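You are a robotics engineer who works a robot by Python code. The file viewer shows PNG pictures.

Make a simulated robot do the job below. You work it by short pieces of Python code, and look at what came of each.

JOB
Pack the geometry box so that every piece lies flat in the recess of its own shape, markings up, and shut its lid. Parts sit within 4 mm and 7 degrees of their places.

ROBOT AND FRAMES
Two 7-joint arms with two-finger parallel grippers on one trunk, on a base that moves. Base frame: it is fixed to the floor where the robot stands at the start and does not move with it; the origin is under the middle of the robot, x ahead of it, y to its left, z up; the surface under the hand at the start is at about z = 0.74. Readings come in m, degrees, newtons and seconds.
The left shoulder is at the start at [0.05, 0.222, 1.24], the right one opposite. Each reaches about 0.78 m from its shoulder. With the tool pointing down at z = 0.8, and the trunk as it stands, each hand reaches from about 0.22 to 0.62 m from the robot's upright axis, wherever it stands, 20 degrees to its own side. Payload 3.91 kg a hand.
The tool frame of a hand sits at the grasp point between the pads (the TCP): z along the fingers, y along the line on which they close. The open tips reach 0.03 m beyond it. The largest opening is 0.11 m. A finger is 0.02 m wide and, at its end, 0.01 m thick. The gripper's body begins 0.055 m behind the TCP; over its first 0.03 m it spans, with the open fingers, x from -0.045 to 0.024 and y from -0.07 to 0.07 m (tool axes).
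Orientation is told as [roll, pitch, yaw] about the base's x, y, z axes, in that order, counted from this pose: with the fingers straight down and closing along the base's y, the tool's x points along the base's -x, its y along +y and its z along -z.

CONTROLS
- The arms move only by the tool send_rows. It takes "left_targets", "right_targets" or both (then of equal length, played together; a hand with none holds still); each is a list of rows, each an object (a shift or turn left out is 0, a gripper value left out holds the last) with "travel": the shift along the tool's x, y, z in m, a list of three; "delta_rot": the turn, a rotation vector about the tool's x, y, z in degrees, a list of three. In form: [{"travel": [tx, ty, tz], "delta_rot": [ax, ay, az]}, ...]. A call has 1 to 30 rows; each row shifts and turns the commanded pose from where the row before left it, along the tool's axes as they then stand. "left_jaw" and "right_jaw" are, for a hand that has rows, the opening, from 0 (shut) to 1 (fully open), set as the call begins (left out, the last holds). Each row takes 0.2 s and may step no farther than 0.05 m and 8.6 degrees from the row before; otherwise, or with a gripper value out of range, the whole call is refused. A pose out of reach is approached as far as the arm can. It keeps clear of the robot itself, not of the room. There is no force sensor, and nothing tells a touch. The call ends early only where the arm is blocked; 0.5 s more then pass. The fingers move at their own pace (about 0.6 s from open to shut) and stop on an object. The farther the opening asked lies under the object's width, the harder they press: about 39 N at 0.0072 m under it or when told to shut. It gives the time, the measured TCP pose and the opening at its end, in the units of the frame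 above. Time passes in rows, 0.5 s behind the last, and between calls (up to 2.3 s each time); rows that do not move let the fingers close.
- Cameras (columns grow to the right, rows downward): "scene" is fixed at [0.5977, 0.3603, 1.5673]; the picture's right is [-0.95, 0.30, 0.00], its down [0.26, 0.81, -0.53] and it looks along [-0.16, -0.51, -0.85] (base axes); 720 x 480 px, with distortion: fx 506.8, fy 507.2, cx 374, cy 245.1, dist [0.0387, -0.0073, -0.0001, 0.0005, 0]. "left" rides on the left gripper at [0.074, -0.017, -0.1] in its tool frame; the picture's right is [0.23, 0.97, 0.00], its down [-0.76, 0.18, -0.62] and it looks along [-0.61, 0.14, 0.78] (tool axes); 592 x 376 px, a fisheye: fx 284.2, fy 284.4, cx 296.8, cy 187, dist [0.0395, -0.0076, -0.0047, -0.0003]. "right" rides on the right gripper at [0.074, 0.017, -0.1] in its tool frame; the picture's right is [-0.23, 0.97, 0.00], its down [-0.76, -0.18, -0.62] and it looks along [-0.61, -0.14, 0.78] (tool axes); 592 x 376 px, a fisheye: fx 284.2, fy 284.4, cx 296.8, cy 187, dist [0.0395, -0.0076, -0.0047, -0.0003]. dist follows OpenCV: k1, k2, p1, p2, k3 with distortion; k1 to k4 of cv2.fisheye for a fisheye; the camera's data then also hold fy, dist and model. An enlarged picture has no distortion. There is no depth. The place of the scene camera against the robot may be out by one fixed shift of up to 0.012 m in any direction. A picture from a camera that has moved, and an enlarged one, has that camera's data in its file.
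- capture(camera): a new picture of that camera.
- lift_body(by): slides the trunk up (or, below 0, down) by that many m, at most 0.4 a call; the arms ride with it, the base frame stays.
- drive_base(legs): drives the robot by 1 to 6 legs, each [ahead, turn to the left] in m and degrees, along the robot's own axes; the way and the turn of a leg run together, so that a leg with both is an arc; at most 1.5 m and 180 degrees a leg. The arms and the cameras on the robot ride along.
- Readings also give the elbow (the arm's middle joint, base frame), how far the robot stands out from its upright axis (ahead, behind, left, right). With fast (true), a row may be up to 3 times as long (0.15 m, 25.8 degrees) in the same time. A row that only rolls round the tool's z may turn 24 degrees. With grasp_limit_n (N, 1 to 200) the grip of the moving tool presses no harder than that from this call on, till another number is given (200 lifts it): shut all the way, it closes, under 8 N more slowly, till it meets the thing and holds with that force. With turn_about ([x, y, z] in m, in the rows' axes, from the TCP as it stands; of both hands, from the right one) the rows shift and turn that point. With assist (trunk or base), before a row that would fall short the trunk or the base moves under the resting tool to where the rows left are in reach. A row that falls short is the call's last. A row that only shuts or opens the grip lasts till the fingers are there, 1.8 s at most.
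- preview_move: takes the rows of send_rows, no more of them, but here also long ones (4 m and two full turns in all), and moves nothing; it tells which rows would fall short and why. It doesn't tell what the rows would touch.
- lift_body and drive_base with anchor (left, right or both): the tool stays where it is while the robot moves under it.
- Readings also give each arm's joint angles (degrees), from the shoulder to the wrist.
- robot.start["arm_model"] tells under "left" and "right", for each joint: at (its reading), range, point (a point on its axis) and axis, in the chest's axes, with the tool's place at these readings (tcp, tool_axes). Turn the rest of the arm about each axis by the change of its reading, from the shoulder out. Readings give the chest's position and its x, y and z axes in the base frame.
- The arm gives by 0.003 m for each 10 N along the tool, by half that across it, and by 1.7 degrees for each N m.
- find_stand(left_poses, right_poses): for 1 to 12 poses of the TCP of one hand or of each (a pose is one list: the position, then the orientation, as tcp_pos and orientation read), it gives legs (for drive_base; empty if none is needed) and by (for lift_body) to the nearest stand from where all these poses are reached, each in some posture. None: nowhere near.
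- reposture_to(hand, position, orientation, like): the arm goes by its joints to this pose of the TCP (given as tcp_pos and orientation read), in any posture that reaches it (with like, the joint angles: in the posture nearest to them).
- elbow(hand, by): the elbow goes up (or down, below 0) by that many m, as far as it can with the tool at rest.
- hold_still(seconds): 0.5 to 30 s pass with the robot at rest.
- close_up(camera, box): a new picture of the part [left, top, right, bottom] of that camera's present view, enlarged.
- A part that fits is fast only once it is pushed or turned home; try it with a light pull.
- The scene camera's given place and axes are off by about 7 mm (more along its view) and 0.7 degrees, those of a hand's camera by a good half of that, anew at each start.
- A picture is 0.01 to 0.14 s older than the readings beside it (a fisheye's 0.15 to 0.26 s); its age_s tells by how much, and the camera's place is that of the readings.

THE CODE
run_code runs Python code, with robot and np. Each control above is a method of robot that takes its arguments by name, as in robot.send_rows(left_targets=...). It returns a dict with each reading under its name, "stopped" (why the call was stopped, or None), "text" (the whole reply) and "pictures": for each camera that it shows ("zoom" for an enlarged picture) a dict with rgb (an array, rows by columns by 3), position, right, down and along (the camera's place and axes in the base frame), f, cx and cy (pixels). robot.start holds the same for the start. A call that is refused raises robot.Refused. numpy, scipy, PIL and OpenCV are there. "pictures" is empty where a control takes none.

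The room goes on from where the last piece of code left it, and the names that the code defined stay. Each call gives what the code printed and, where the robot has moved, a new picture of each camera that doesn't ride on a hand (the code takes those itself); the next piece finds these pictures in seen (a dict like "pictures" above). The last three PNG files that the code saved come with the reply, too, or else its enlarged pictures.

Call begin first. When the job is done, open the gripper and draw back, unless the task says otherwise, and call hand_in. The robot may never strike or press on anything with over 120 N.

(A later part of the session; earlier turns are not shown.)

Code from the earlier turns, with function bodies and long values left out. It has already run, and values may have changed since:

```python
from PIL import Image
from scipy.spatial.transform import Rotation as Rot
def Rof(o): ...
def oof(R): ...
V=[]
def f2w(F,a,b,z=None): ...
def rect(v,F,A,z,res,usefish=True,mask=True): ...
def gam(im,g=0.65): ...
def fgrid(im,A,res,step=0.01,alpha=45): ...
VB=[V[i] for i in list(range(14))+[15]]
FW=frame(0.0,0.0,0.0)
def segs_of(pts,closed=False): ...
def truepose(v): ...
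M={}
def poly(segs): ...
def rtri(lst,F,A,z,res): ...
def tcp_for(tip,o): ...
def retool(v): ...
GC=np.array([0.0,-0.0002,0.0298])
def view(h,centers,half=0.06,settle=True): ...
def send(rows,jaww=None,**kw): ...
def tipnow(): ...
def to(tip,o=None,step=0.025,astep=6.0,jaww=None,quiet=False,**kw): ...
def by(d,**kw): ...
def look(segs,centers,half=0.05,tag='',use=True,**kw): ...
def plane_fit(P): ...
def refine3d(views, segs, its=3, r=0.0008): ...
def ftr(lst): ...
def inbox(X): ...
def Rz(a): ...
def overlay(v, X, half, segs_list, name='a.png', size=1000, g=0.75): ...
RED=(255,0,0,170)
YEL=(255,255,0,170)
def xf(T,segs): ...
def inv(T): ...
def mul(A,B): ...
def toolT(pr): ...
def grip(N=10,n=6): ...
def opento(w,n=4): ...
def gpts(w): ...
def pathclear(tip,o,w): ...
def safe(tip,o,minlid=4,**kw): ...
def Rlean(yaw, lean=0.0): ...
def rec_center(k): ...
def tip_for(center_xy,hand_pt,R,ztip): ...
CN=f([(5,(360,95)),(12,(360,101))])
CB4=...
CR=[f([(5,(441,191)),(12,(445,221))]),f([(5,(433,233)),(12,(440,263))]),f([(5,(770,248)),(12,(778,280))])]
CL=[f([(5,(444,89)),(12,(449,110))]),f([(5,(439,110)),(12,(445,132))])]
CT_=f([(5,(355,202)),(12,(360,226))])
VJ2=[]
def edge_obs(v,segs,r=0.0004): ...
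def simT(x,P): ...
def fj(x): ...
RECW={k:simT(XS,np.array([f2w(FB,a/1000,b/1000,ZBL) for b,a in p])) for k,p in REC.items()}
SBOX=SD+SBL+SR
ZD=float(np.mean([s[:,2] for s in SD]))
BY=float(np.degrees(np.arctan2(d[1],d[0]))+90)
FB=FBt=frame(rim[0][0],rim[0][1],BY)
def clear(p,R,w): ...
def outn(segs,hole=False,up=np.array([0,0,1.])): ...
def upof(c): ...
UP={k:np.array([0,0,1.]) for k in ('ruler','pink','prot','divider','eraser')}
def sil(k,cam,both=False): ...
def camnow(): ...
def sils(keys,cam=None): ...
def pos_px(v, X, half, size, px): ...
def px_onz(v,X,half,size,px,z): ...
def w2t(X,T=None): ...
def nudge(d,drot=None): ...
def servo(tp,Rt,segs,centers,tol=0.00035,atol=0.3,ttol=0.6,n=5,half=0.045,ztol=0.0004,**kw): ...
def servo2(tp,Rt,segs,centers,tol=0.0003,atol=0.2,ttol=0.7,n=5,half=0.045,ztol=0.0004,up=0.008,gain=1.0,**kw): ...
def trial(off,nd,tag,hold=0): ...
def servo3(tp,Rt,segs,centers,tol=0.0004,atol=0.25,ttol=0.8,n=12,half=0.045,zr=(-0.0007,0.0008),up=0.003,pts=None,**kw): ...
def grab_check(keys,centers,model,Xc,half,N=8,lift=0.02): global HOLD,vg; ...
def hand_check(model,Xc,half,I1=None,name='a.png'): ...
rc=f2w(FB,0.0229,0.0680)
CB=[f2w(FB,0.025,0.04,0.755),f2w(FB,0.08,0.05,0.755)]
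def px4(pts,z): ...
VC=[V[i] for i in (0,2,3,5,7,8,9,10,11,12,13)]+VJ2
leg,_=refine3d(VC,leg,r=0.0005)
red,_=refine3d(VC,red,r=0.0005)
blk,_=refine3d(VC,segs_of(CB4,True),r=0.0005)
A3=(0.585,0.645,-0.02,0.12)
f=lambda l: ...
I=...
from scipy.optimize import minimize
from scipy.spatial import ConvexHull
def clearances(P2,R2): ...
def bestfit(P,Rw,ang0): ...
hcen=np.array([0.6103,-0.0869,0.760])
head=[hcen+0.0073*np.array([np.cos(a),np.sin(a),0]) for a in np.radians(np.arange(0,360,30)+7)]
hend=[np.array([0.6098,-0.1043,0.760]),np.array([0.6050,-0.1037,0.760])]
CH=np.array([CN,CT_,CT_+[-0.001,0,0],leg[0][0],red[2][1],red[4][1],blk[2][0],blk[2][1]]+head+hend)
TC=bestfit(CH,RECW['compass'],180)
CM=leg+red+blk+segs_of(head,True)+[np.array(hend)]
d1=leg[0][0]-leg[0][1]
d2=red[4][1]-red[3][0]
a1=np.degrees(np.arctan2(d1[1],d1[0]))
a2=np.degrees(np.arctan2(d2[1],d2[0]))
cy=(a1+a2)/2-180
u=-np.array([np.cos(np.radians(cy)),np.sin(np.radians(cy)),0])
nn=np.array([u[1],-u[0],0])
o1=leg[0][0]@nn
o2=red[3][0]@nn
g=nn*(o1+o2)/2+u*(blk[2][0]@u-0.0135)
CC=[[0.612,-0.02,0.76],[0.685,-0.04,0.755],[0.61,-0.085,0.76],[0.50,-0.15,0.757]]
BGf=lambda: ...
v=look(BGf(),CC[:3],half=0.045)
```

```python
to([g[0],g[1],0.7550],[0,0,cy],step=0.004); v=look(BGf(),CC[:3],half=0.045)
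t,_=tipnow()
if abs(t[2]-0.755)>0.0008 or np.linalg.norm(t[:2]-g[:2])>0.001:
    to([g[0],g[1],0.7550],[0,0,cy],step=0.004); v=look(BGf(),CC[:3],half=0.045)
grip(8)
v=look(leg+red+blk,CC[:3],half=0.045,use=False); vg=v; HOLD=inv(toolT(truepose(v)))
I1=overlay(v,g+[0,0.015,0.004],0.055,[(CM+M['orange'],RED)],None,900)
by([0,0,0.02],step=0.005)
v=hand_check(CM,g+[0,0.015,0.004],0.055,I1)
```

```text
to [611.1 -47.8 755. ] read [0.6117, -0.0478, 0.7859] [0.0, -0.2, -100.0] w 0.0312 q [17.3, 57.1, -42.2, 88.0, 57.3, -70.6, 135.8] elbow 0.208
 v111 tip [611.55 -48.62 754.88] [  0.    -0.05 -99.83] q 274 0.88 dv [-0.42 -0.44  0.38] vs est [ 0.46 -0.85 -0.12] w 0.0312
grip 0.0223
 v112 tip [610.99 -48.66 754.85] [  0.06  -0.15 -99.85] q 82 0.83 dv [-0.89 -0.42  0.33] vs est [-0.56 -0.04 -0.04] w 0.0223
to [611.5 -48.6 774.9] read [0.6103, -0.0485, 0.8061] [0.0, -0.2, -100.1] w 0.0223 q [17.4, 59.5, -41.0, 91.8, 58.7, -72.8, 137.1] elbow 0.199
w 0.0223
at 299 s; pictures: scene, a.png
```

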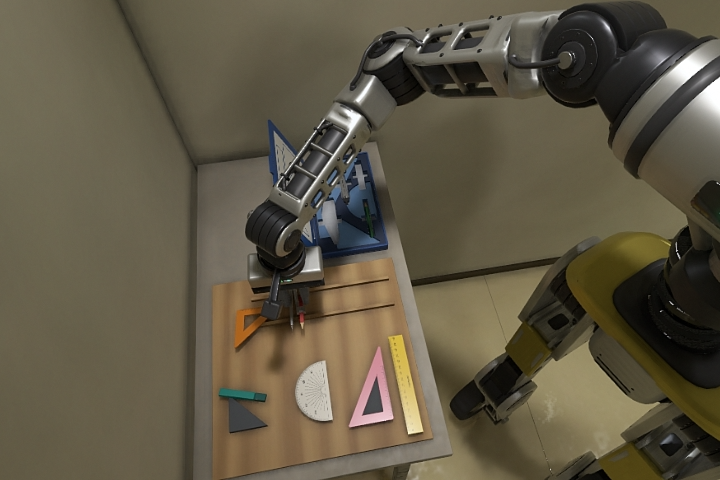

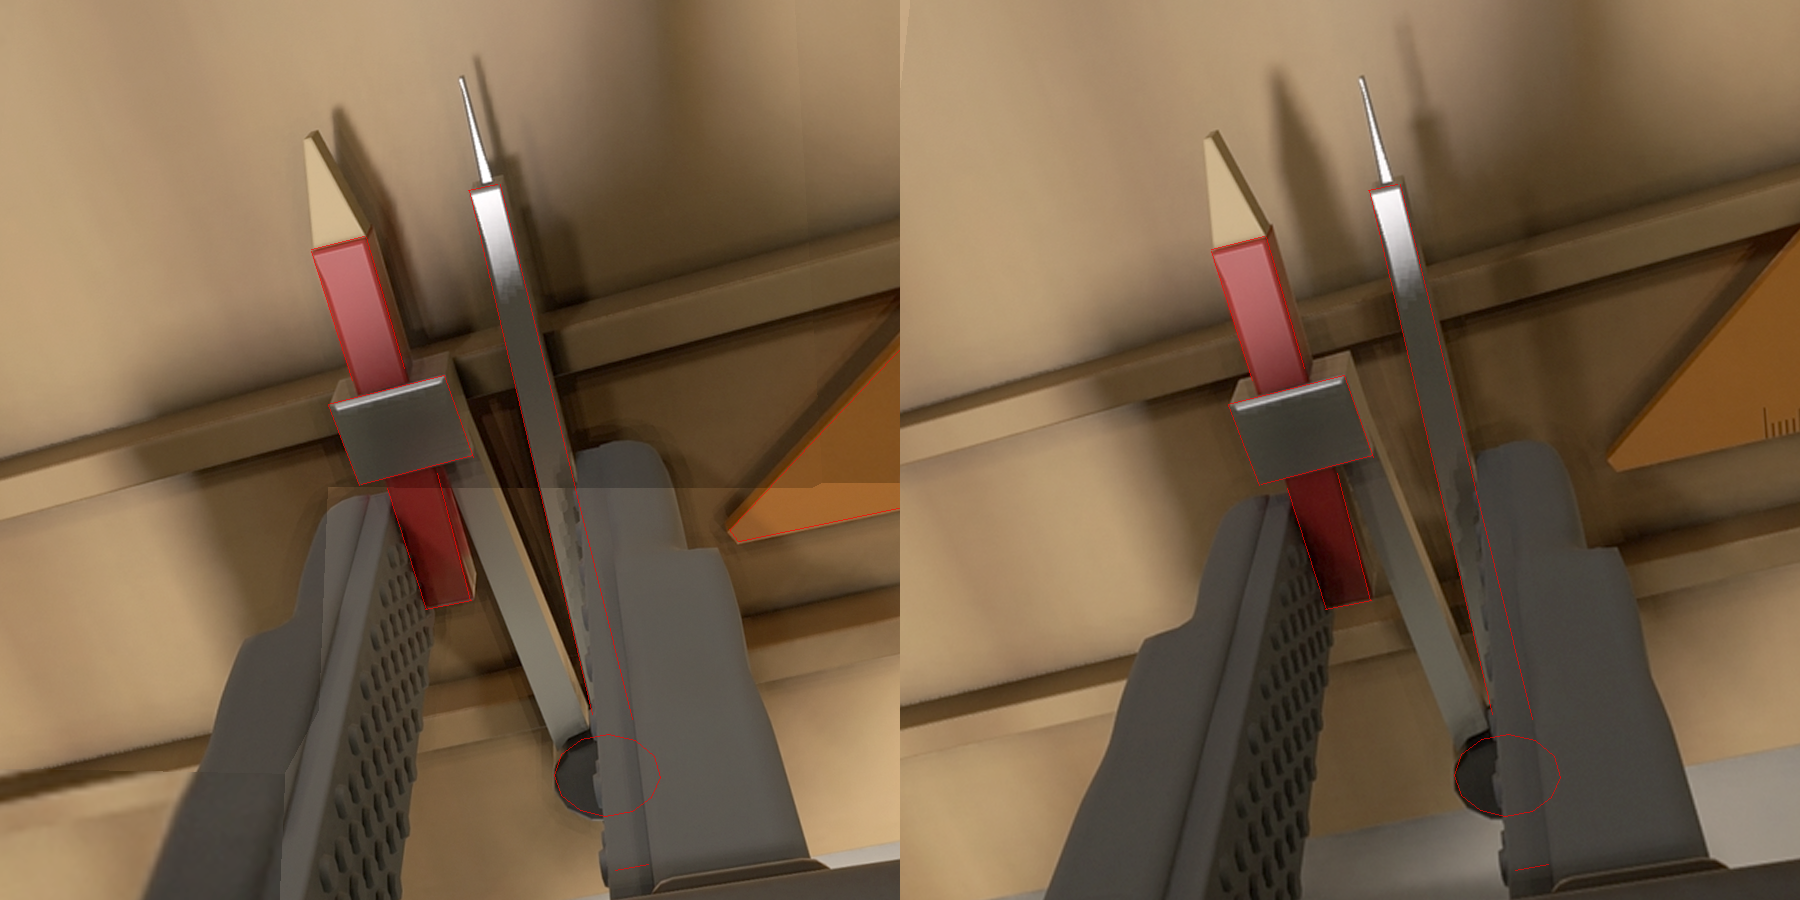

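```python
def target(T,ztip,lean=0.0,about=None):
    Tt=mul(T,inv(HOLD)); R=Tt[0]; tip=Tt[1]+R@GC
    if lean:
        L=Rot.from_rotvec(np.r_[FB[2],0]*np.radians(lean)).as_matrix(); ab=tip if about is None else about; R=L@R; tip=ab+L@(tip-ab)
    tip[2]=ztip; return tip,R
tp,Rp=target(TC,ZD+0.0014); print(inbox(tp),oof(Rp),clear(tp-Rp@GC,Rp,0.026))
HP=np.array([w2t(x) for x in CH])
safe([0.60,-0.03,0.82],[0,0,-97]); safe([0.53,0.0,0.82],[0,0,-10]); safe([0.48,-0.08,0.82],[0,0,78]); safe(f2w(FB,0.07,0.074,0.81),Rp); safe(tp+[0,0,0.03],Rp)
safe(tp+[0,0,0.012],Rp,step=0.01)
CB=[f2w(FB,0.095,0.12,0.755),f2w(FB,0.045,0.11,0.755),f2w(FB,0.06,0.05,0.755)]
v=look(SBOX,CB,half=0.045)
to(tp+[0,0,0.006],Rp,step=0.003,quiet=True); v=look(SBOX,CB,half=0.045)
v=servo3(tp,Rp,SBOX,CB,half=0.045,pts=HP,tol=0.00045,up=0.004); print(v['good'])
Tm=mul(toolT(truepose(v)),HOLD)
overlay(v,f2w(FB,0.097,0.085,0.755),0.06,[(SBOX,YEL),(xf(Tm,CM),RED)])
```

```text
[ 72.7  97.6 757.9] [ 0.061  -0.1516 79.7459] {'lid': 5.6, 'side': 110, 'back': 196}
clear {'lid': 49.9, 'side': 328, 'back': 116}
to [600. -30. 820.] read [0.5991, -0.0309, 0.8507] [0.2, -0.2, -97.1] w 0.0223 q [19.1, 63.7, -41.2, 102.0, 60.7, -77.5, 141.1] elbow 0.187
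clear {'lid': 68.6, 'side': 336, 'back': 130}
to [530.   0. 820.] read [0.5291, 0.0005, 0.8495] [0.0, 0.0, -9.9] w 0.0223 q [18.7, 69.8, -51.8, 117.1, 57.1, -72.9, 69.3] elbow 0.172
clear {'lid': 75.9, 'side': 234, 'back': 209}
to [480. -80. 820.] read [0.4787, -0.0804, 0.8513] [0.0, 0.0, 78.2] w 0.0223 q [12.3, 89.6, -59.7, 122.5, 59.3, -51.9, -19.6] elbow 0.135
clear {'lid': 50.0, 'side': 109, 'back': 224}
to [ 480.7 -206.3  810. ] read [0.4819, -0.2051, 0.8422] [0.1, 0.0, 79.6] w 0.0223 q [7.3, 99.8, -65.2, 105.7, 83.3, -32.0, -51.9] elbow 0.135
clear {'lid': 16.3, 'side': 109, 'back': 196}
to [ 508.3 -208.8  787.9] read [0.5087, -0.2078, 0.8193] [0.2, 0.0, 79.6] w 0.0223 q [8.7, 92.7, -62.2, 97.7, 84.5, -36.8, -56.1] elbow 0.132
clear {'lid': 9.9, 'side': 110, 'back': 196}
to [ 508.3 -208.8  769.9] read [0.5074, -0.2069, 0.799] [0.1, 0.0, 79.6] w 0.0223 q [8.2, 89.4, -62.4, 94.7, 82.7, -36.2, -55.9] elbow 0.134
 v114 tip [ 507.87 -208.01  770.25] [ 0.26 -0.03 79.62] q 444 0.91 dv [-0.27  0.75 -0.09] vs est [-0.42  0.75  0.38] w 0.0223
 v115 tip [ 507.99 -208.29  764.49] [ 0.25 -0.01 79.61] q 444 0.91 dv [-0.47  0.07 -0.71] vs est [-0.3   0.47  0.62] w 0.0223
 v116 tip [ 508.13 -208.4   758.03] [ 0.26  0.   79.61] q 448 0.92 dv [ 0.01 -0.13  0.44] vs est [-0.16  0.36  0.16] w 0.0223
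    err a,b,z mm [-0.2  -0.33  0.16] deg [-0.12  0.23 -0.14] worst 0.50
 v117 tip [ 508.83 -209.94  758.75] [ 0.23 -0.   79.61] q 440 0.93 dv [ 0.72 -1.08  0.43] vs est [ 0.54 -1.18  0.88] w 0.0223
    err a,b,z mm [0.7  1.09 0.88] deg [-0.12  0.19 -0.14] worst 1.37
 v118 tip [ 508.08 -209.03  758.34] [ 0.24 -0.01 79.61] q 447 0.92 dv [ 0.94 -0.69  0.36] vs est [-0.21 -0.27  0.46] w 0.0223
    err a,b,z mm [-0.17  0.29  0.46] deg [-0.11  0.21 -0.14] worst 0.41
True
at 317 s; pictures: scene, a.png
```

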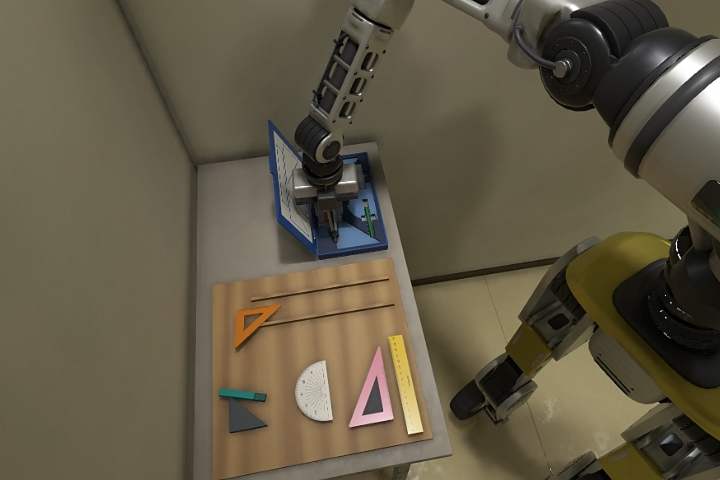

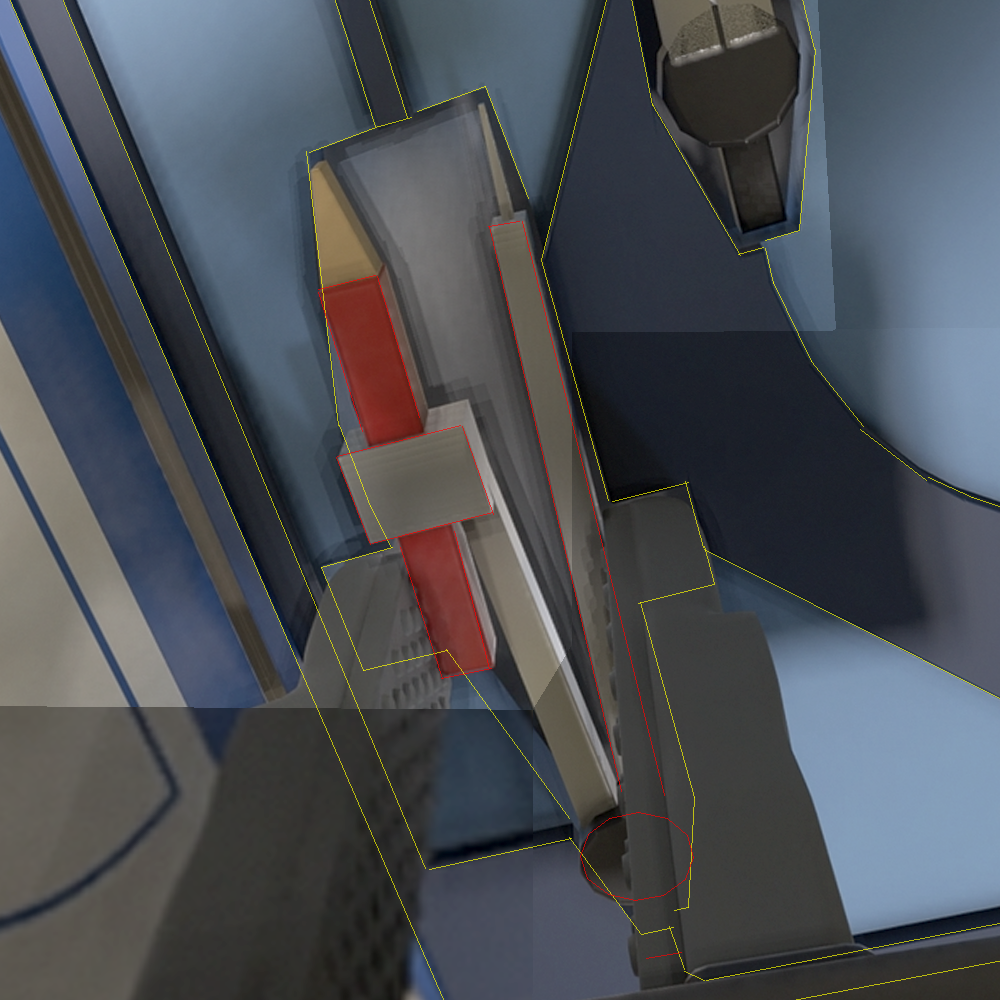

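```python
opento(0.028); by([0,0,0.014],step=0.007); by(np.r_[-FB[1]*0.012-FB[2]*0.01,0.018],jaww=0.055,grasp_limit_n=40)
v=look(SBOX,[f2w(FB,0.097,0.10,0.755),f2w(FB,0.09,0.045,0.755),f2w(FB,0.04,0.08,0.755)],half=0.05)
overlay(v,f2w(FB,0.097,0.075,0.755),0.065,[])
```

```text
open 0.0282
to [ 508.2 -208.9  772. ] read [0.508, -0.2091, 0.8023] [-0.3, 0.0, 79.9] w 0.0282 q [7.9, 90.1, -62.3, 95.1, 82.7, -35.6, -56.1] elbow 0.133
to [ 497.7 -197.3  790. ] read [0.4976, -0.197, 0.8193] [-0.3, 0.0, 79.9] w 0.0551 q [7.5, 93.9, -62.6, 101.5, 79.9, -35.2, -50.6] elbow 0.132
 v119 tip [ 498.16 -197.12  790.25] [-0.28 -0.13 79.91] q 558 0.89 dv [ 0.2  -0.32  0.54] vs est [0.51 0.22 0.22] w 0.0551
at 320 s; pictures: scene, a.png
```

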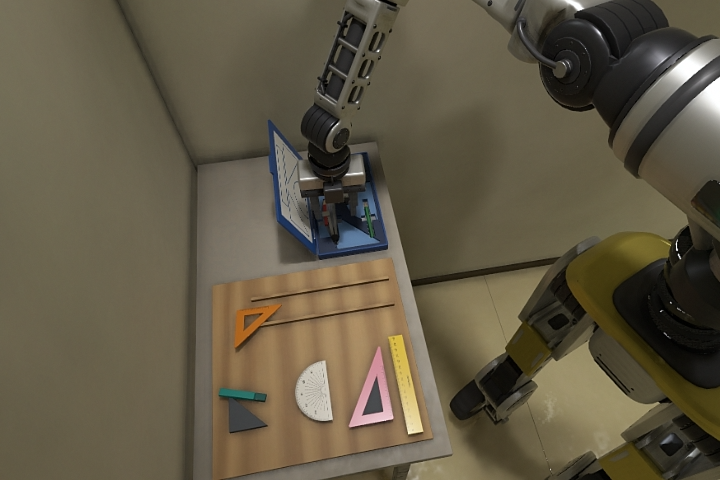

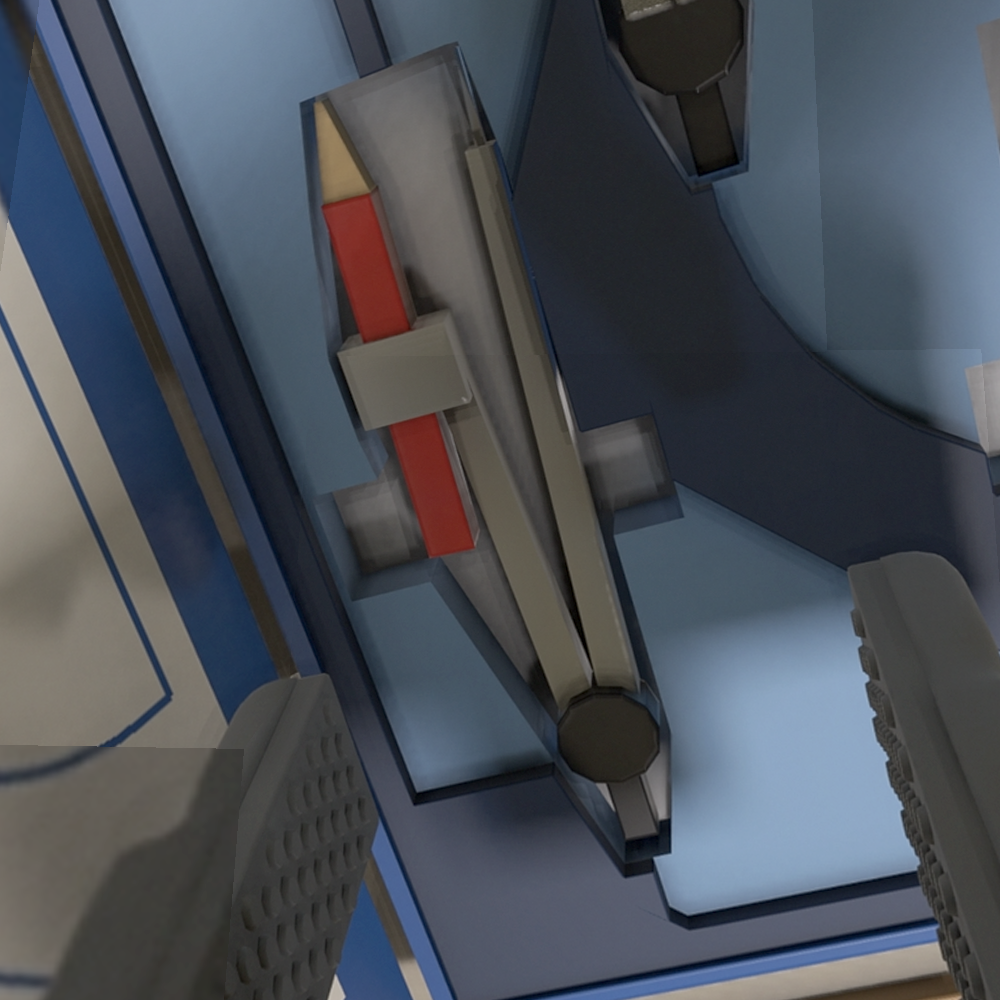

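```python
pcs=poly(M['case']); cap=(pcs[2]+pcs[3])/2; rear=(pcs[0]+pcs[1])/2; ca=(rear-cap)/np.linalg.norm(rear-cap); cu=UP['case']; ca=ca-cu*(ca@cu); ca/=np.linalg.norm(ca)
Rc=np.c_[-ca,np.cross(-cu,-ca),-cu]; print(oof(Rc))
g=cap+ca*0.034-cu*0.0037; print(g,clear(g-Rc@GC,Rc,0.022))
RIS=segs_of([np.array([0.7572,0.1245,0.7533]),np.array([0.7010,0.1303,0.7533]),np.array([0.7500,0.070,0.7533])],True)
RIS=[RIS[0],np.array([RIS[1][0],RIS[1][0]+(RIS[1][1]-RIS[1][0])*0.75]),np.array([RIS[2][0]+(RIS[2][1]-RIS[2][0])*0.2,RIS[2][1]])]
RIS,_=refine3d(VB,RIS,r=0.001); print(np.array(RIS)*1000)
safe([0.48,-0.08,0.82],[0,0,60],jaww=0.021); safe([0.62,0.04,0.82],[0,0,-10]); safe(g+cu*0.035,Rc)
CC=[[0.72,0.09,0.755],[0.63,0.10,0.755],[0.69,-0.03,0.755]]
BGf=lambda: sils(['orange','prot'])+M['case']+RIS
v=look(BGf(),CC,half=0.045)
to(g+cu*0.011,Rc,step=0.008); v=look(BGf(),CC,half=0.045)
overlay(v,g,0.055,[(BGf(),RED)])
```

```text
[ 11.9913  -6.2835 -23.5372]
[0.7281 0.0773 0.7528] {'lid': 158.5, 'side': 426, 'back': 33}
res 0.05243084557271516 n 705 plane [-0.0216 -0.0125  0.7701]
[[[757.3794 126.4367 752.1724]
  [701.0121 130.5156 753.3371]]

 [[702.6663 131.6465 753.2872]
  [738.243   85.4787 753.0972]]

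 [[753.3734  80.6466 752.8313]
  [759.7529 124.1637 752.1497]]]
clear {'lid': 20.3, 'side': 120, 'back': 208}
to [480. -80. 820.] read [0.479, -0.08, 0.8495] [-0.1, 0.3, 60.2] w 0.021 q [10.8, 89.7, -58.2, 122.2, 59.5, -51.9, -2.0] elbow 0.132
clear {'lid': 74.0, 'side': 241, 'back': 125}
to [620.  40. 820.] read [0.6207, 0.0414, 0.8476] [-0.1, 0.3, -10.0] w 0.021 q [31.9, 53.0, -51.4, 97.3, 57.7, -82.5, 59.9] elbow 0.236
clear {'lid': 125.6, 'side': 410, 'back': 39}
to [721.7  72.2 786.9] read [0.717, 0.0688, 0.8145] [11.6, -6.1, -23.4] w 0.021 q [35.1, 41.2, -47.3, 74.9, 53.7, -67.2, 59.1] elbow 0.29
 v120 tip [722.4   72.04 785.2 ] [ 11.64  -6.39 -23.52] q 280 0.79 dv [ 0.43  0.9  -0.39] vs est [ 0.69 -0.12 -1.68] w 0.021
to [726.1  75.7 763.5] read [0.7207, 0.0712, 0.7935] [12.3, -6.2, -23.3] w 0.021 q [34.8, 38.5, -47.7, 69.9, 53.1, -63.9, 56.9] elbow 0.303
 v121 tip [726.07  75.71 763.08] [ 11.99  -6.22 -23.56] q 228 0.74 dv [ 0.42  0.97 -0.85] vs est [ 0.01  0.   -0.47] w 0.021
at 328 s; pictures: scene, a.png
```

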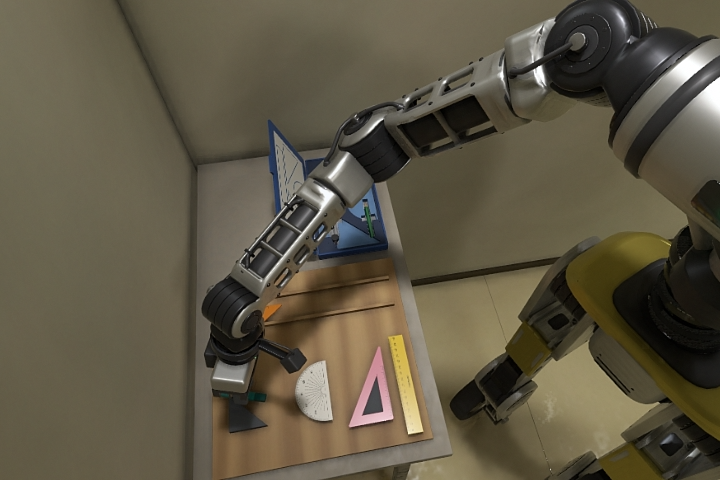

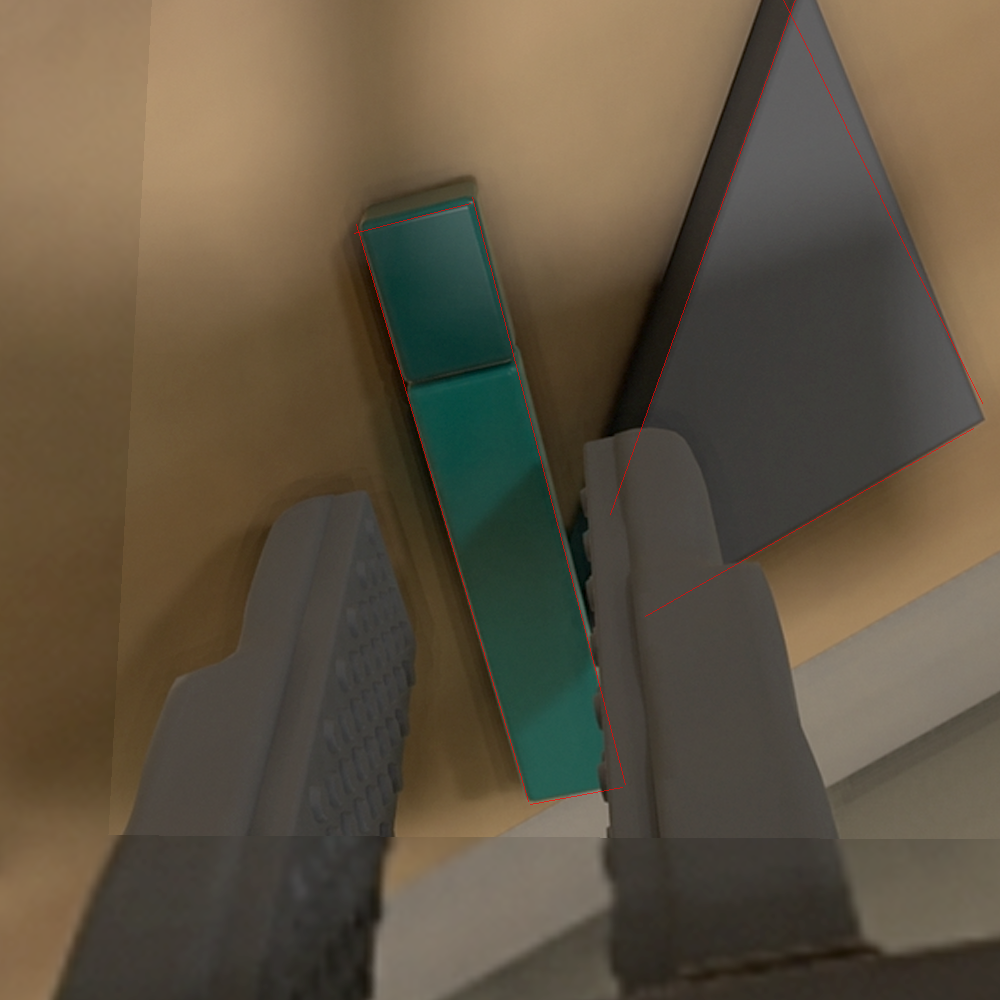

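```python
BGf=lambda: sils(['orange','prot'])+M['case']+RIS[1:]
to(g+cu*0.0002,Rc,step=0.004); v=look(BGf(),CC,half=0.045)
print('depth',(tipnow()[0]-cap)@cu*1000)
grip(10)
v=look(sils(['orange','prot'])+RIS[1:],CC,half=0.045); vg=v; HOLD=inv(toolT(truepose(v)))
I1=overlay(v,cap+ca*0.03,0.045,[(M['case'],RED)],None,900)
by(cu*0.02,step=0.005)
v=hand_check(M['case'],cap+ca*0.03,0.045,I1)
```

```text
to [728.   77.3 753. ] read [0.722, 0.0734, 0.7837] [12.2, -6.3, -23.5] w 0.021 q [35.0, 37.1, -47.9, 67.3, 52.8, -62.7, 55.9] elbow 0.307
 v122 tip [728.25  77.56 754.2 ] [ 12.15  -6.37 -23.55] q 206 0.72 dv [ 0.65 -0.58  0.04] vs est [0.23 0.27 1.15] w 0.021
depth -2.4602120771431455
grip 0.0112
 v123 tip [727.58  77.72 754.68] [ 12.3   -6.26 -23.54] q 141 0.84 dv [ 0.02 -0.53  0.53] vs est [-0.67  0.15  0.48] w 0.0112
to [724.   74.8 774.1] read [0.7181, 0.0701, 0.8027] [12.2, -6.3, -23.5] w 0.0112 q [35.3, 40.5, -48.9, 72.7, 54.2, -64.6, 58.6] elbow 0.29
w 0.0112
at 334 s; pictures: scene, a.png
```

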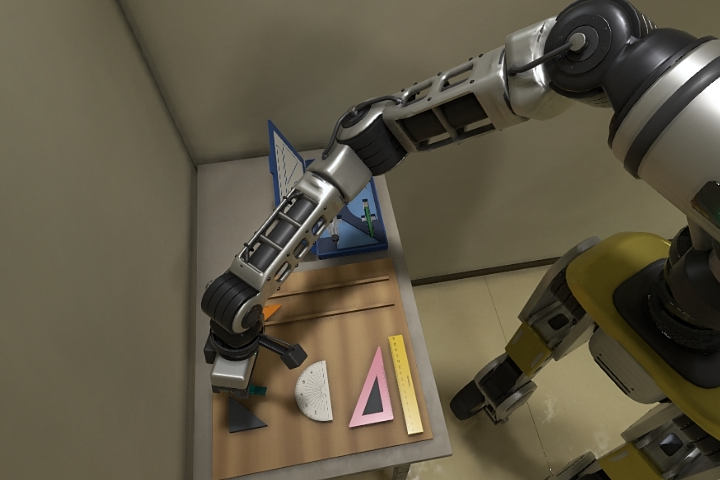

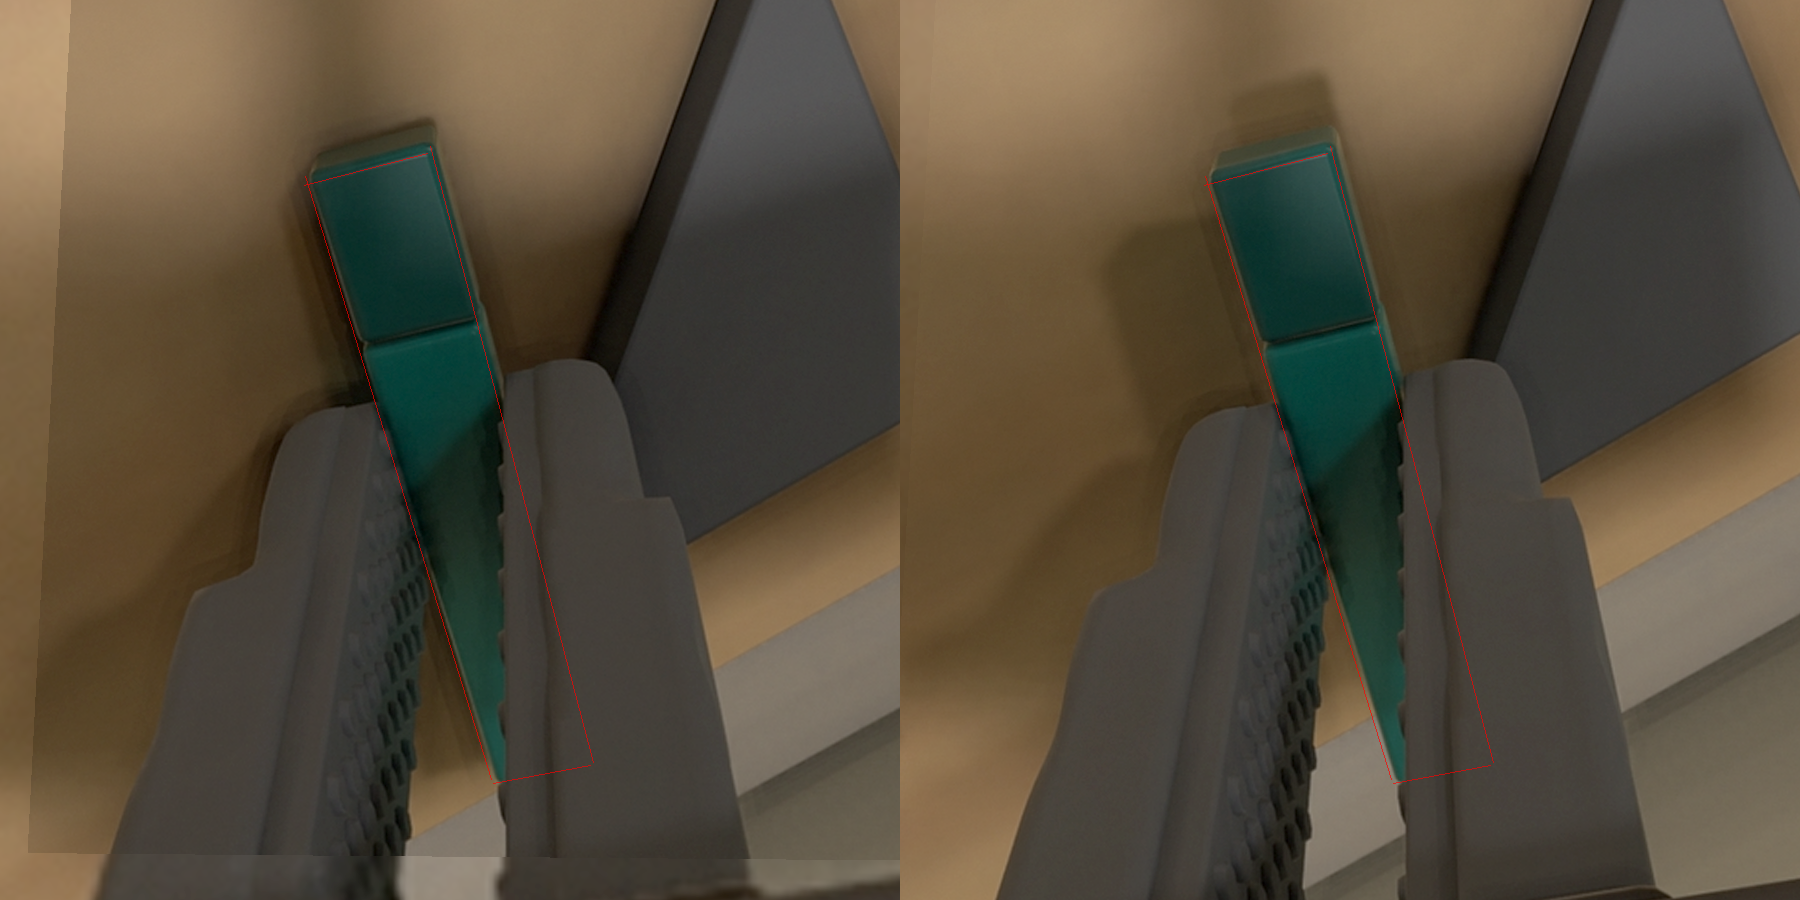

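```python
safe([0.66,0.06,0.80],[0,0,-10]); safe([0.562,0.045,0.79],[0,0,82.3])
CC=[[0.615,0.09,0.755],[0.56,0.03,0.755],[0.51,0.08,0.755]]; KP=['prot','pink','ruler']
to([0.562,0.045,0.760],[0,0,82.3],step=0.008); v=look(sils(KP),CC,half=0.045)
to([0.562,0.045,0.7512],[0,0,82.3],step=0.003); v=look(sils(KP),CC,half=0.045)
Tm=mul(toolT(truepose(v)),HOLD); CM2=xf(Tm,M['case']); print(poly(CM2)*1000)
opento(0.021); by([0,0,0.025],step=0.008)
v1=look(sils(KP),CC+[[0.56,0.06,0.752]],half=0.045)
safe([0.562,0.04,0.80],[0,0,-7],jaww=0.06); v2=look(sils(KP),CC,half=0.05)
safe([0.562,0.04,0.78],[0,0,-97.7]); v3=look(sils(KP),CC+[[0.56,0.06,0.752]],half=0.05)
A5=(0.54,0.585,-0.095,0.0)
Image.fromarray(np.vstack([np.array(fgrid(gam(rect(w,FW,A5,0.7518,0.0001)[0],0.7),A5,0.0001,0.005)) for w in (v1,v2,v3)])).save('a.png')
```

```text
clear {'lid': 150.1, 'side': 422, 'back': 37}
to [660.  60. 800.] read [0.6582, 0.0578, 0.8284] [0.2, -0.1, -10.1] w 0.0112 q [36.5, 45.4, -52.9, 84.9, 56.0, -81.4, 55.0] elbow 0.271
clear {'lid': 103.7, 'side': 369, 'back': 88}
to [562.  45. 790.] read [0.5608, 0.0436, 0.8199] [0.0, -0.1, 82.4] w 0.0112 q [33.9, 59.7, -67.3, 106.4, 56.5, -72.0, -20.9] elbow 0.212
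to [562.  45. 760.] read [0.5605, 0.0442, 0.7911] [0.2, -0.1, 82.3] w 0.0112 q [32.0, 56.9, -68.4, 101.6, 54.2, -68.6, -21.8] elbow 0.221
 v125 tip [560.59  43.83 760.05] [ 0.16 -0.21 82.31] q 113 0.99 dv [ 0.77 -1.26  0.21] vs est [-1.41 -1.17  0.05] w 0.0112
to [562.   45.  751.2] read [0.5615, 0.046, 0.7818] [0.1, -0.2, 82.3] w 0.0112 q [31.7, 55.7, -68.7, 99.7, 53.7, -67.8, -22.2] elbow 0.226
 v126 tip [562.2   45.31 751.71] [ 0.17 -0.18 82.29] q 102 0.99 dv [ 0.88 -0.38  0.07] vs est [0.2  0.31 0.51] w 0.0112
[[562.1855  85.076  753.7302]
 [573.8907  83.616  753.7578]
 [564.0673  11.249  753.4938]
 [552.4009  12.5879 753.4659]]
open 0.0213
to [562.2  45.3 776.7] read [0.562, 0.0451, 0.806] [-0.2, 0.1, 82.2] w 0.0213 q [33.0, 57.9, -67.6, 104.0, 54.9, -70.9, -21.1] elbow 0.22
 v127 tip [562.75  44.7  775.7 ] [-0.01  0.26 82.31] q 142 0.99 dv [0.01 0.51 0.07] vs est [ 0.55 -0.61 -1.01] w 0.0213
clear {'lid': 100.5, 'side': 369, 'back': 162}
to [562.  40. 800.] read [0.561, 0.0408, 0.8306] [0.2, 0.0, -7.0] w 0.0603 q [24.2, 58.0, -53.4, 108.2, 53.9, -78.0, 65.0] elbow 0.209
 v128 tip [561.83  40.03 800.7 ] [ 0.23  0.11 -6.76] q 163 1.00 dv [ 0.19 -1.31  0.38] vs est [-0.17  0.03  0.7 ] w 0.0603
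clear {'lid': 110.8, 'side': 389, 'back': 162}
to [562.  40. 780.] read [0.5618, 0.0414, 0.8084] [0.3, -0.2, -97.8] w 0.0603 q [13.3, 50.6, -39.9, 105.0, 46.7, -82.1, 149.5] elbow 0.219
 v129 tip [562.42  40.58 779.15] [  0.28  -0.07 -97.65] q 246 0.99 dv [ 0.45 -0.26  0.51] vs est [ 0.42  0.58 -0.85] w 0.0603
at 353 s; pictures: scene, a.png
```

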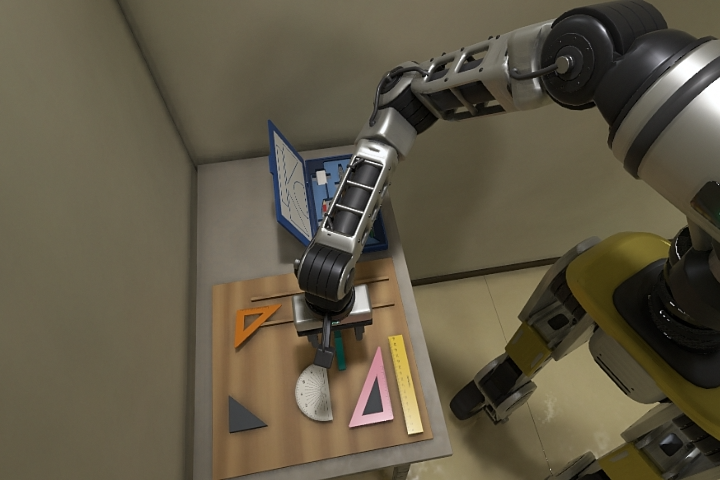

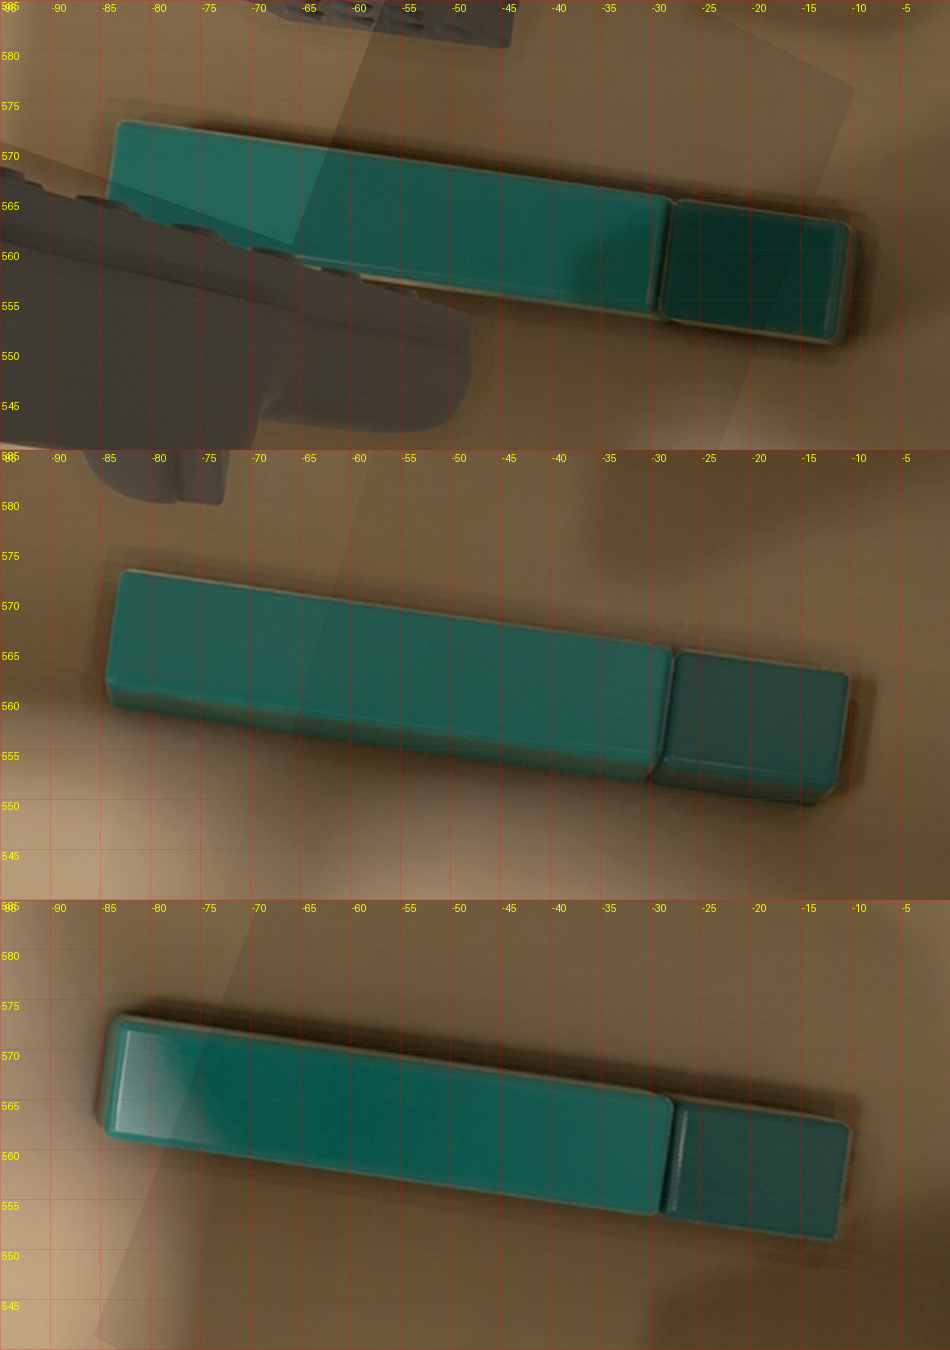

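```python
krear=np.array([0.56755,0.0837,0.7518]); kcap=np.array([0.55695,0.01065,0.7518]); kc=(krear+kcap)/2; kd=(kcap-krear)/np.linalg.norm(kcap-krear); kyaw=np.degrees(np.arctan2(kd[1],kd[0])); kn=np.cross([0,0,1],kd)*0.0058
KM=segs_of([krear+kn,kcap+kn,kcap-kn,krear-kn],True)
CC=[[0.615,0.10,0.755],[0.565,0.06,0.755],[0.51,0.10,0.755]]
to([kc[0],kc[1],0.760],[0,0,kyaw],step=0.008,jaww=0.021); v=look(sils(KP),CC,half=0.045)
to([kc[0],kc[1],0.7483],[0,0,kyaw],step=0.004); v=look(sils(KP),CC,half=0.045)
v=grab_check(KP,CC,KM,kc,0.045,N=10)
```

```text
to [562.2  47.2 760. ] read [0.5608, 0.0486, 0.7902] [-0.3, 0.0, -98.3] w 0.0452 q [13.2, 47.8, -41.0, 101.5, 45.0, -80.7, 149.2] elbow 0.234
 v130 tip [561.48  46.82 759.91] [ -0.15  -0.02 -98.36] q 296 0.89 dv [ 0.65 -1.45 -0.42] vs est [-0.77 -0.36 -0.09] w 0.0378
to [562.2  47.2 748.3] read [0.5621, 0.0466, 0.7791] [-0.2, 0.0, -98.3] w 0.0213 q [12.9, 46.9, -41.4, 99.2, 44.1, -79.0, 148.3] elbow 0.236
 v131 tip [562.54  46.75 748.23] [ -0.15  -0.09 -98.3 ] q 303 0.99 dv [ 0.89 -0.61 -0.99] vs est [ 0.29 -0.43 -0.07] w 0.0213
grip 0.0114
 v132 tip [562.97  47.03 748.48] [  0.24  -0.08 -98.28] q 310 0.99 dv [0.27 0.34 0.34] vs est [0.43 0.29 0.25] w 0.0114
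to [563.   47.  768.5] read [0.5613, 0.0473, 0.7992] [0.4, -0.1, -98.3] w 0.0114 q [13.0, 48.5, -40.2, 103.2, 45.0, -81.7, 149.7] elbow 0.228
w 0.0114
at 361 s; pictures: scene, a.png
```

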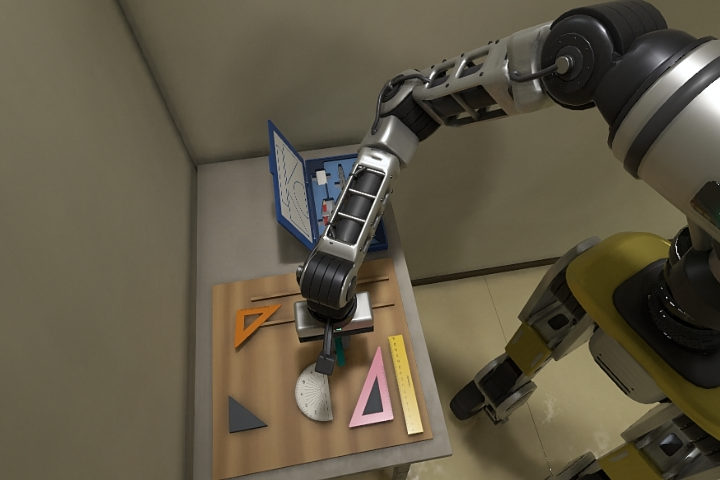

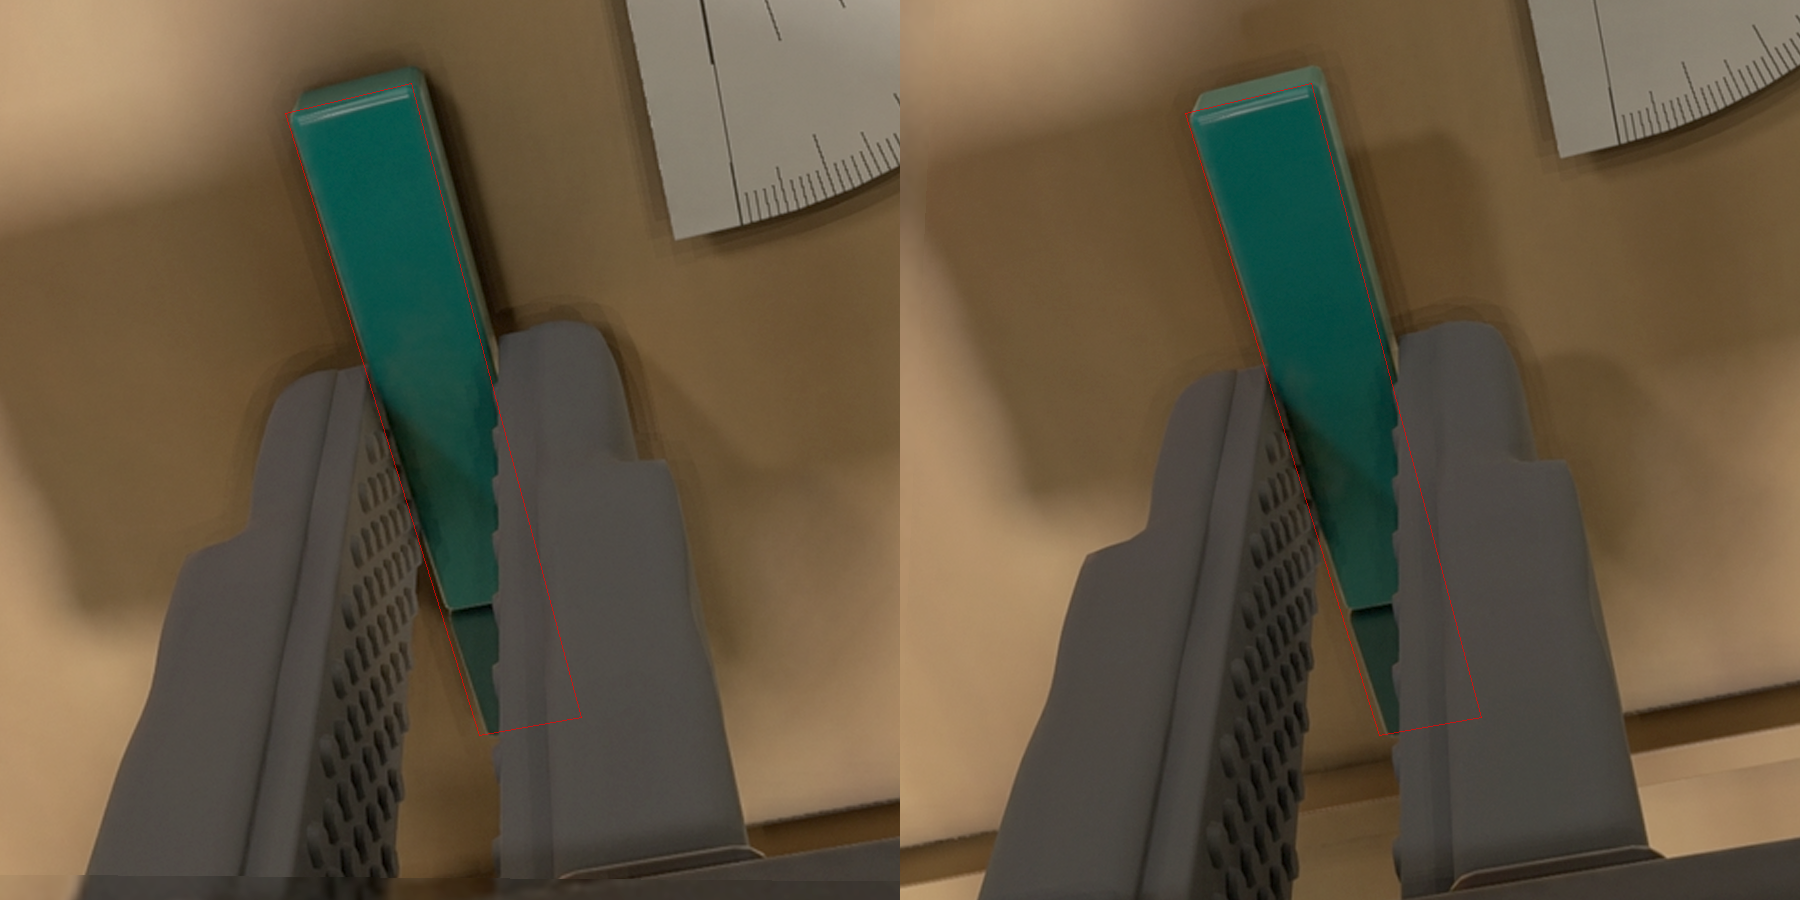

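```python
kh=w2t(kc); print(kh*1000); kh[1]=GC[1]-0.0001
Rp=Rlean(BY-90,0); rc=f2w(FB,0.0219,0.1774); tp=tip_for(rc,kh,Rp,ZD+0.0012); print(inbox(tp))
HP=np.array([kh+[s*0.037,0,0] for s in (1,-1)])
safe([0.53,0.0,0.81],[0,0,-85]); safe([0.46,-0.13,0.81],[0,0,-85]); safe(tp+[0,0,0.04],Rp)
safe(tp+[0,0,0.012],Rp,step=0.012)
CB=[f2w(FB,0.02,0.13,0.755),f2w(FB,0.075,0.14,0.755)]
v=look(SBOX,CB,half=0.05)
to(tp+[0,0,0.006],Rp,step=0.003,quiet=True); v=look(SBOX,CB,half=0.05)
v=servo3(tp,Rp,SBOX,CB,half=0.05,pts=HP,tol=0.00045); print(v['good'])
Tm=mul(toolT(truepose(v)),HOLD)
overlay(v,np.r_[rc,0.755],0.05,[(SBOX,YEL),(xf(Tm,KM),RED)])
```

```text
[ 0.0306 -0.9226 26.4809]
[177.4  22.  757.7]
clear {'lid': 104.1, 'side': 363, 'back': 177}
to [530.   0. 810.] read [0.5285, 0.0022, 0.8411] [-0.3, -0.1, -84.9] w 0.0114 q [6.3, 63.5, -36.5, 115.8, 53.1, -78.5, 139.7] elbow 0.176
clear {'lid': 56.1, 'side': 225, 'back': 195}
to [ 460. -130.  810.] read [0.4592, -0.1292, 0.8407] [-0.3, -0.1, -85.0] w 0.0114 q [-17.3, 99.3, -41.5, 119.0, 61.8, -35.6, 141.4] elbow 0.142
clear {'lid': 72.4, 'side': 51, 'back': 248}
to [ 419.4 -302.4  797.7] read [0.4198, -0.3007, 0.8279] [-0.3, -0.1, -97.6] w 0.0114 q [-2.6, 103.5, -74.6, 94.3, 126.4, -15.9, 78.6] elbow 0.136
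clear {'lid': 82.0, 'side': 51, 'back': 274}
to [ 419.4 -302.4  769.7] read [0.4181, -0.2992, 0.7997] [-0.3, -0.2, -97.6] w 0.0114 q [-4.6, 98.3, -72.7, 90.0, 122.9, -15.4, 81.1] elbow 0.133
 v134 tip [ 419.19 -300.72  770.55] [ -0.31  -0.18 -97.48] q 503 0.92 dv [ 0.92 -0.62  2.22] vs est [-0.18  1.72  0.87] w 0.0114
 v135 tip [ 419.97 -303.18  764.37] [  0.23   0.23 -97.98] q 501 0.90 dv [ 0.97  0.58 -1.18] vs est [ 0.6  -0.75  0.7 ] w 0.0114
 v136 tip [ 419.09 -303.36  757.46] [  0.25   0.24 -97.46] q 510 0.92 dv [0.85 0.72 1.4 ] vs est [-0.28 -0.93 -0.21] w 0.0114
    err a,b,z mm [-0.15  0.96 -0.21] deg [ 0.21 -0.28  0.21] worst 1.02
 v137 tip [ 419.58 -301.98  757.7 ] [  0.23   0.22 -97.48] q 515 0.91 dv [-0.33  1.    1.33] vs est [0.22 0.46 0.03] w 0.0114
    err a,b,z mm [ 0.15 -0.48  0.03] deg [ 0.18 -0.26  0.19] worst 0.54
 v138 tip [ 418.27 -302.16  757.44] [  0.21   0.22 -97.48] q 505 0.92 dv [ 0.59 -0.03  0.1 ] vs est [-1.09  0.27 -0.23] w 0.0114
    err a,b,z mm [-1.12 -0.12 -0.23] deg [ 0.19 -0.23  0.19] worst 1.26
 v139 tip [ 419.09 -302.03  757.87] [  0.23   0.23 -97.48] q 510 0.91 dv [0.75 0.3  0.82] vs est [-0.27  0.4   0.19] w 0.0114
    err a,b,z mm [-0.32 -0.36  0.19] deg [ 0.2  -0.25  0.19] worst 0.58
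 v140 tip [ 419.78 -302.91  757.4 ] [  0.24   0.22 -97.48] q 510 0.92 dv [ 0.9  -0.22  0.53] vs est [ 0.42 -0.47 -0.28] w 0.0114
    err a,b,z mm [ 0.48  0.41 -0.28] deg [ 0.18 -0.26  0.19] worst 0.72
 v141 tip [ 419.73 -302.37  758.1 ] [  0.23   0.22 -97.48] q 510 0.91 dv [ 0.91 -0.11  0.79] vs est [0.37 0.06 0.42] w 0.0114
    err a,b,z mm [ 0.35 -0.11  0.42] deg [ 0.19 -0.25  0.19] worst 0.47
 v142 tip [ 418.46 -302.14  757.69] [  0.21   0.22 -97.48] q 505 0.92 dv [ 0.19  0.09 -0.18] vs est [-0.91  0.3   0.02] w 0.0114
    err a,b,z mm [-0.94 -0.17  0.02] deg [ 0.19 -0.24  0.19] worst 1.09
 v143 tip [ 419.56 -302.36  757.72] [  0.23   0.22 -97.48] q 511 0.91 dv [0.91 0.93 0.13] vs est [0.19 0.07 0.04] w 0.0114
    err a,b,z mm [ 0.18 -0.09  0.04] deg [ 0.19 -0.26  0.19] worst 0.30
True
at 380 s; pictures: scene, a.png
```

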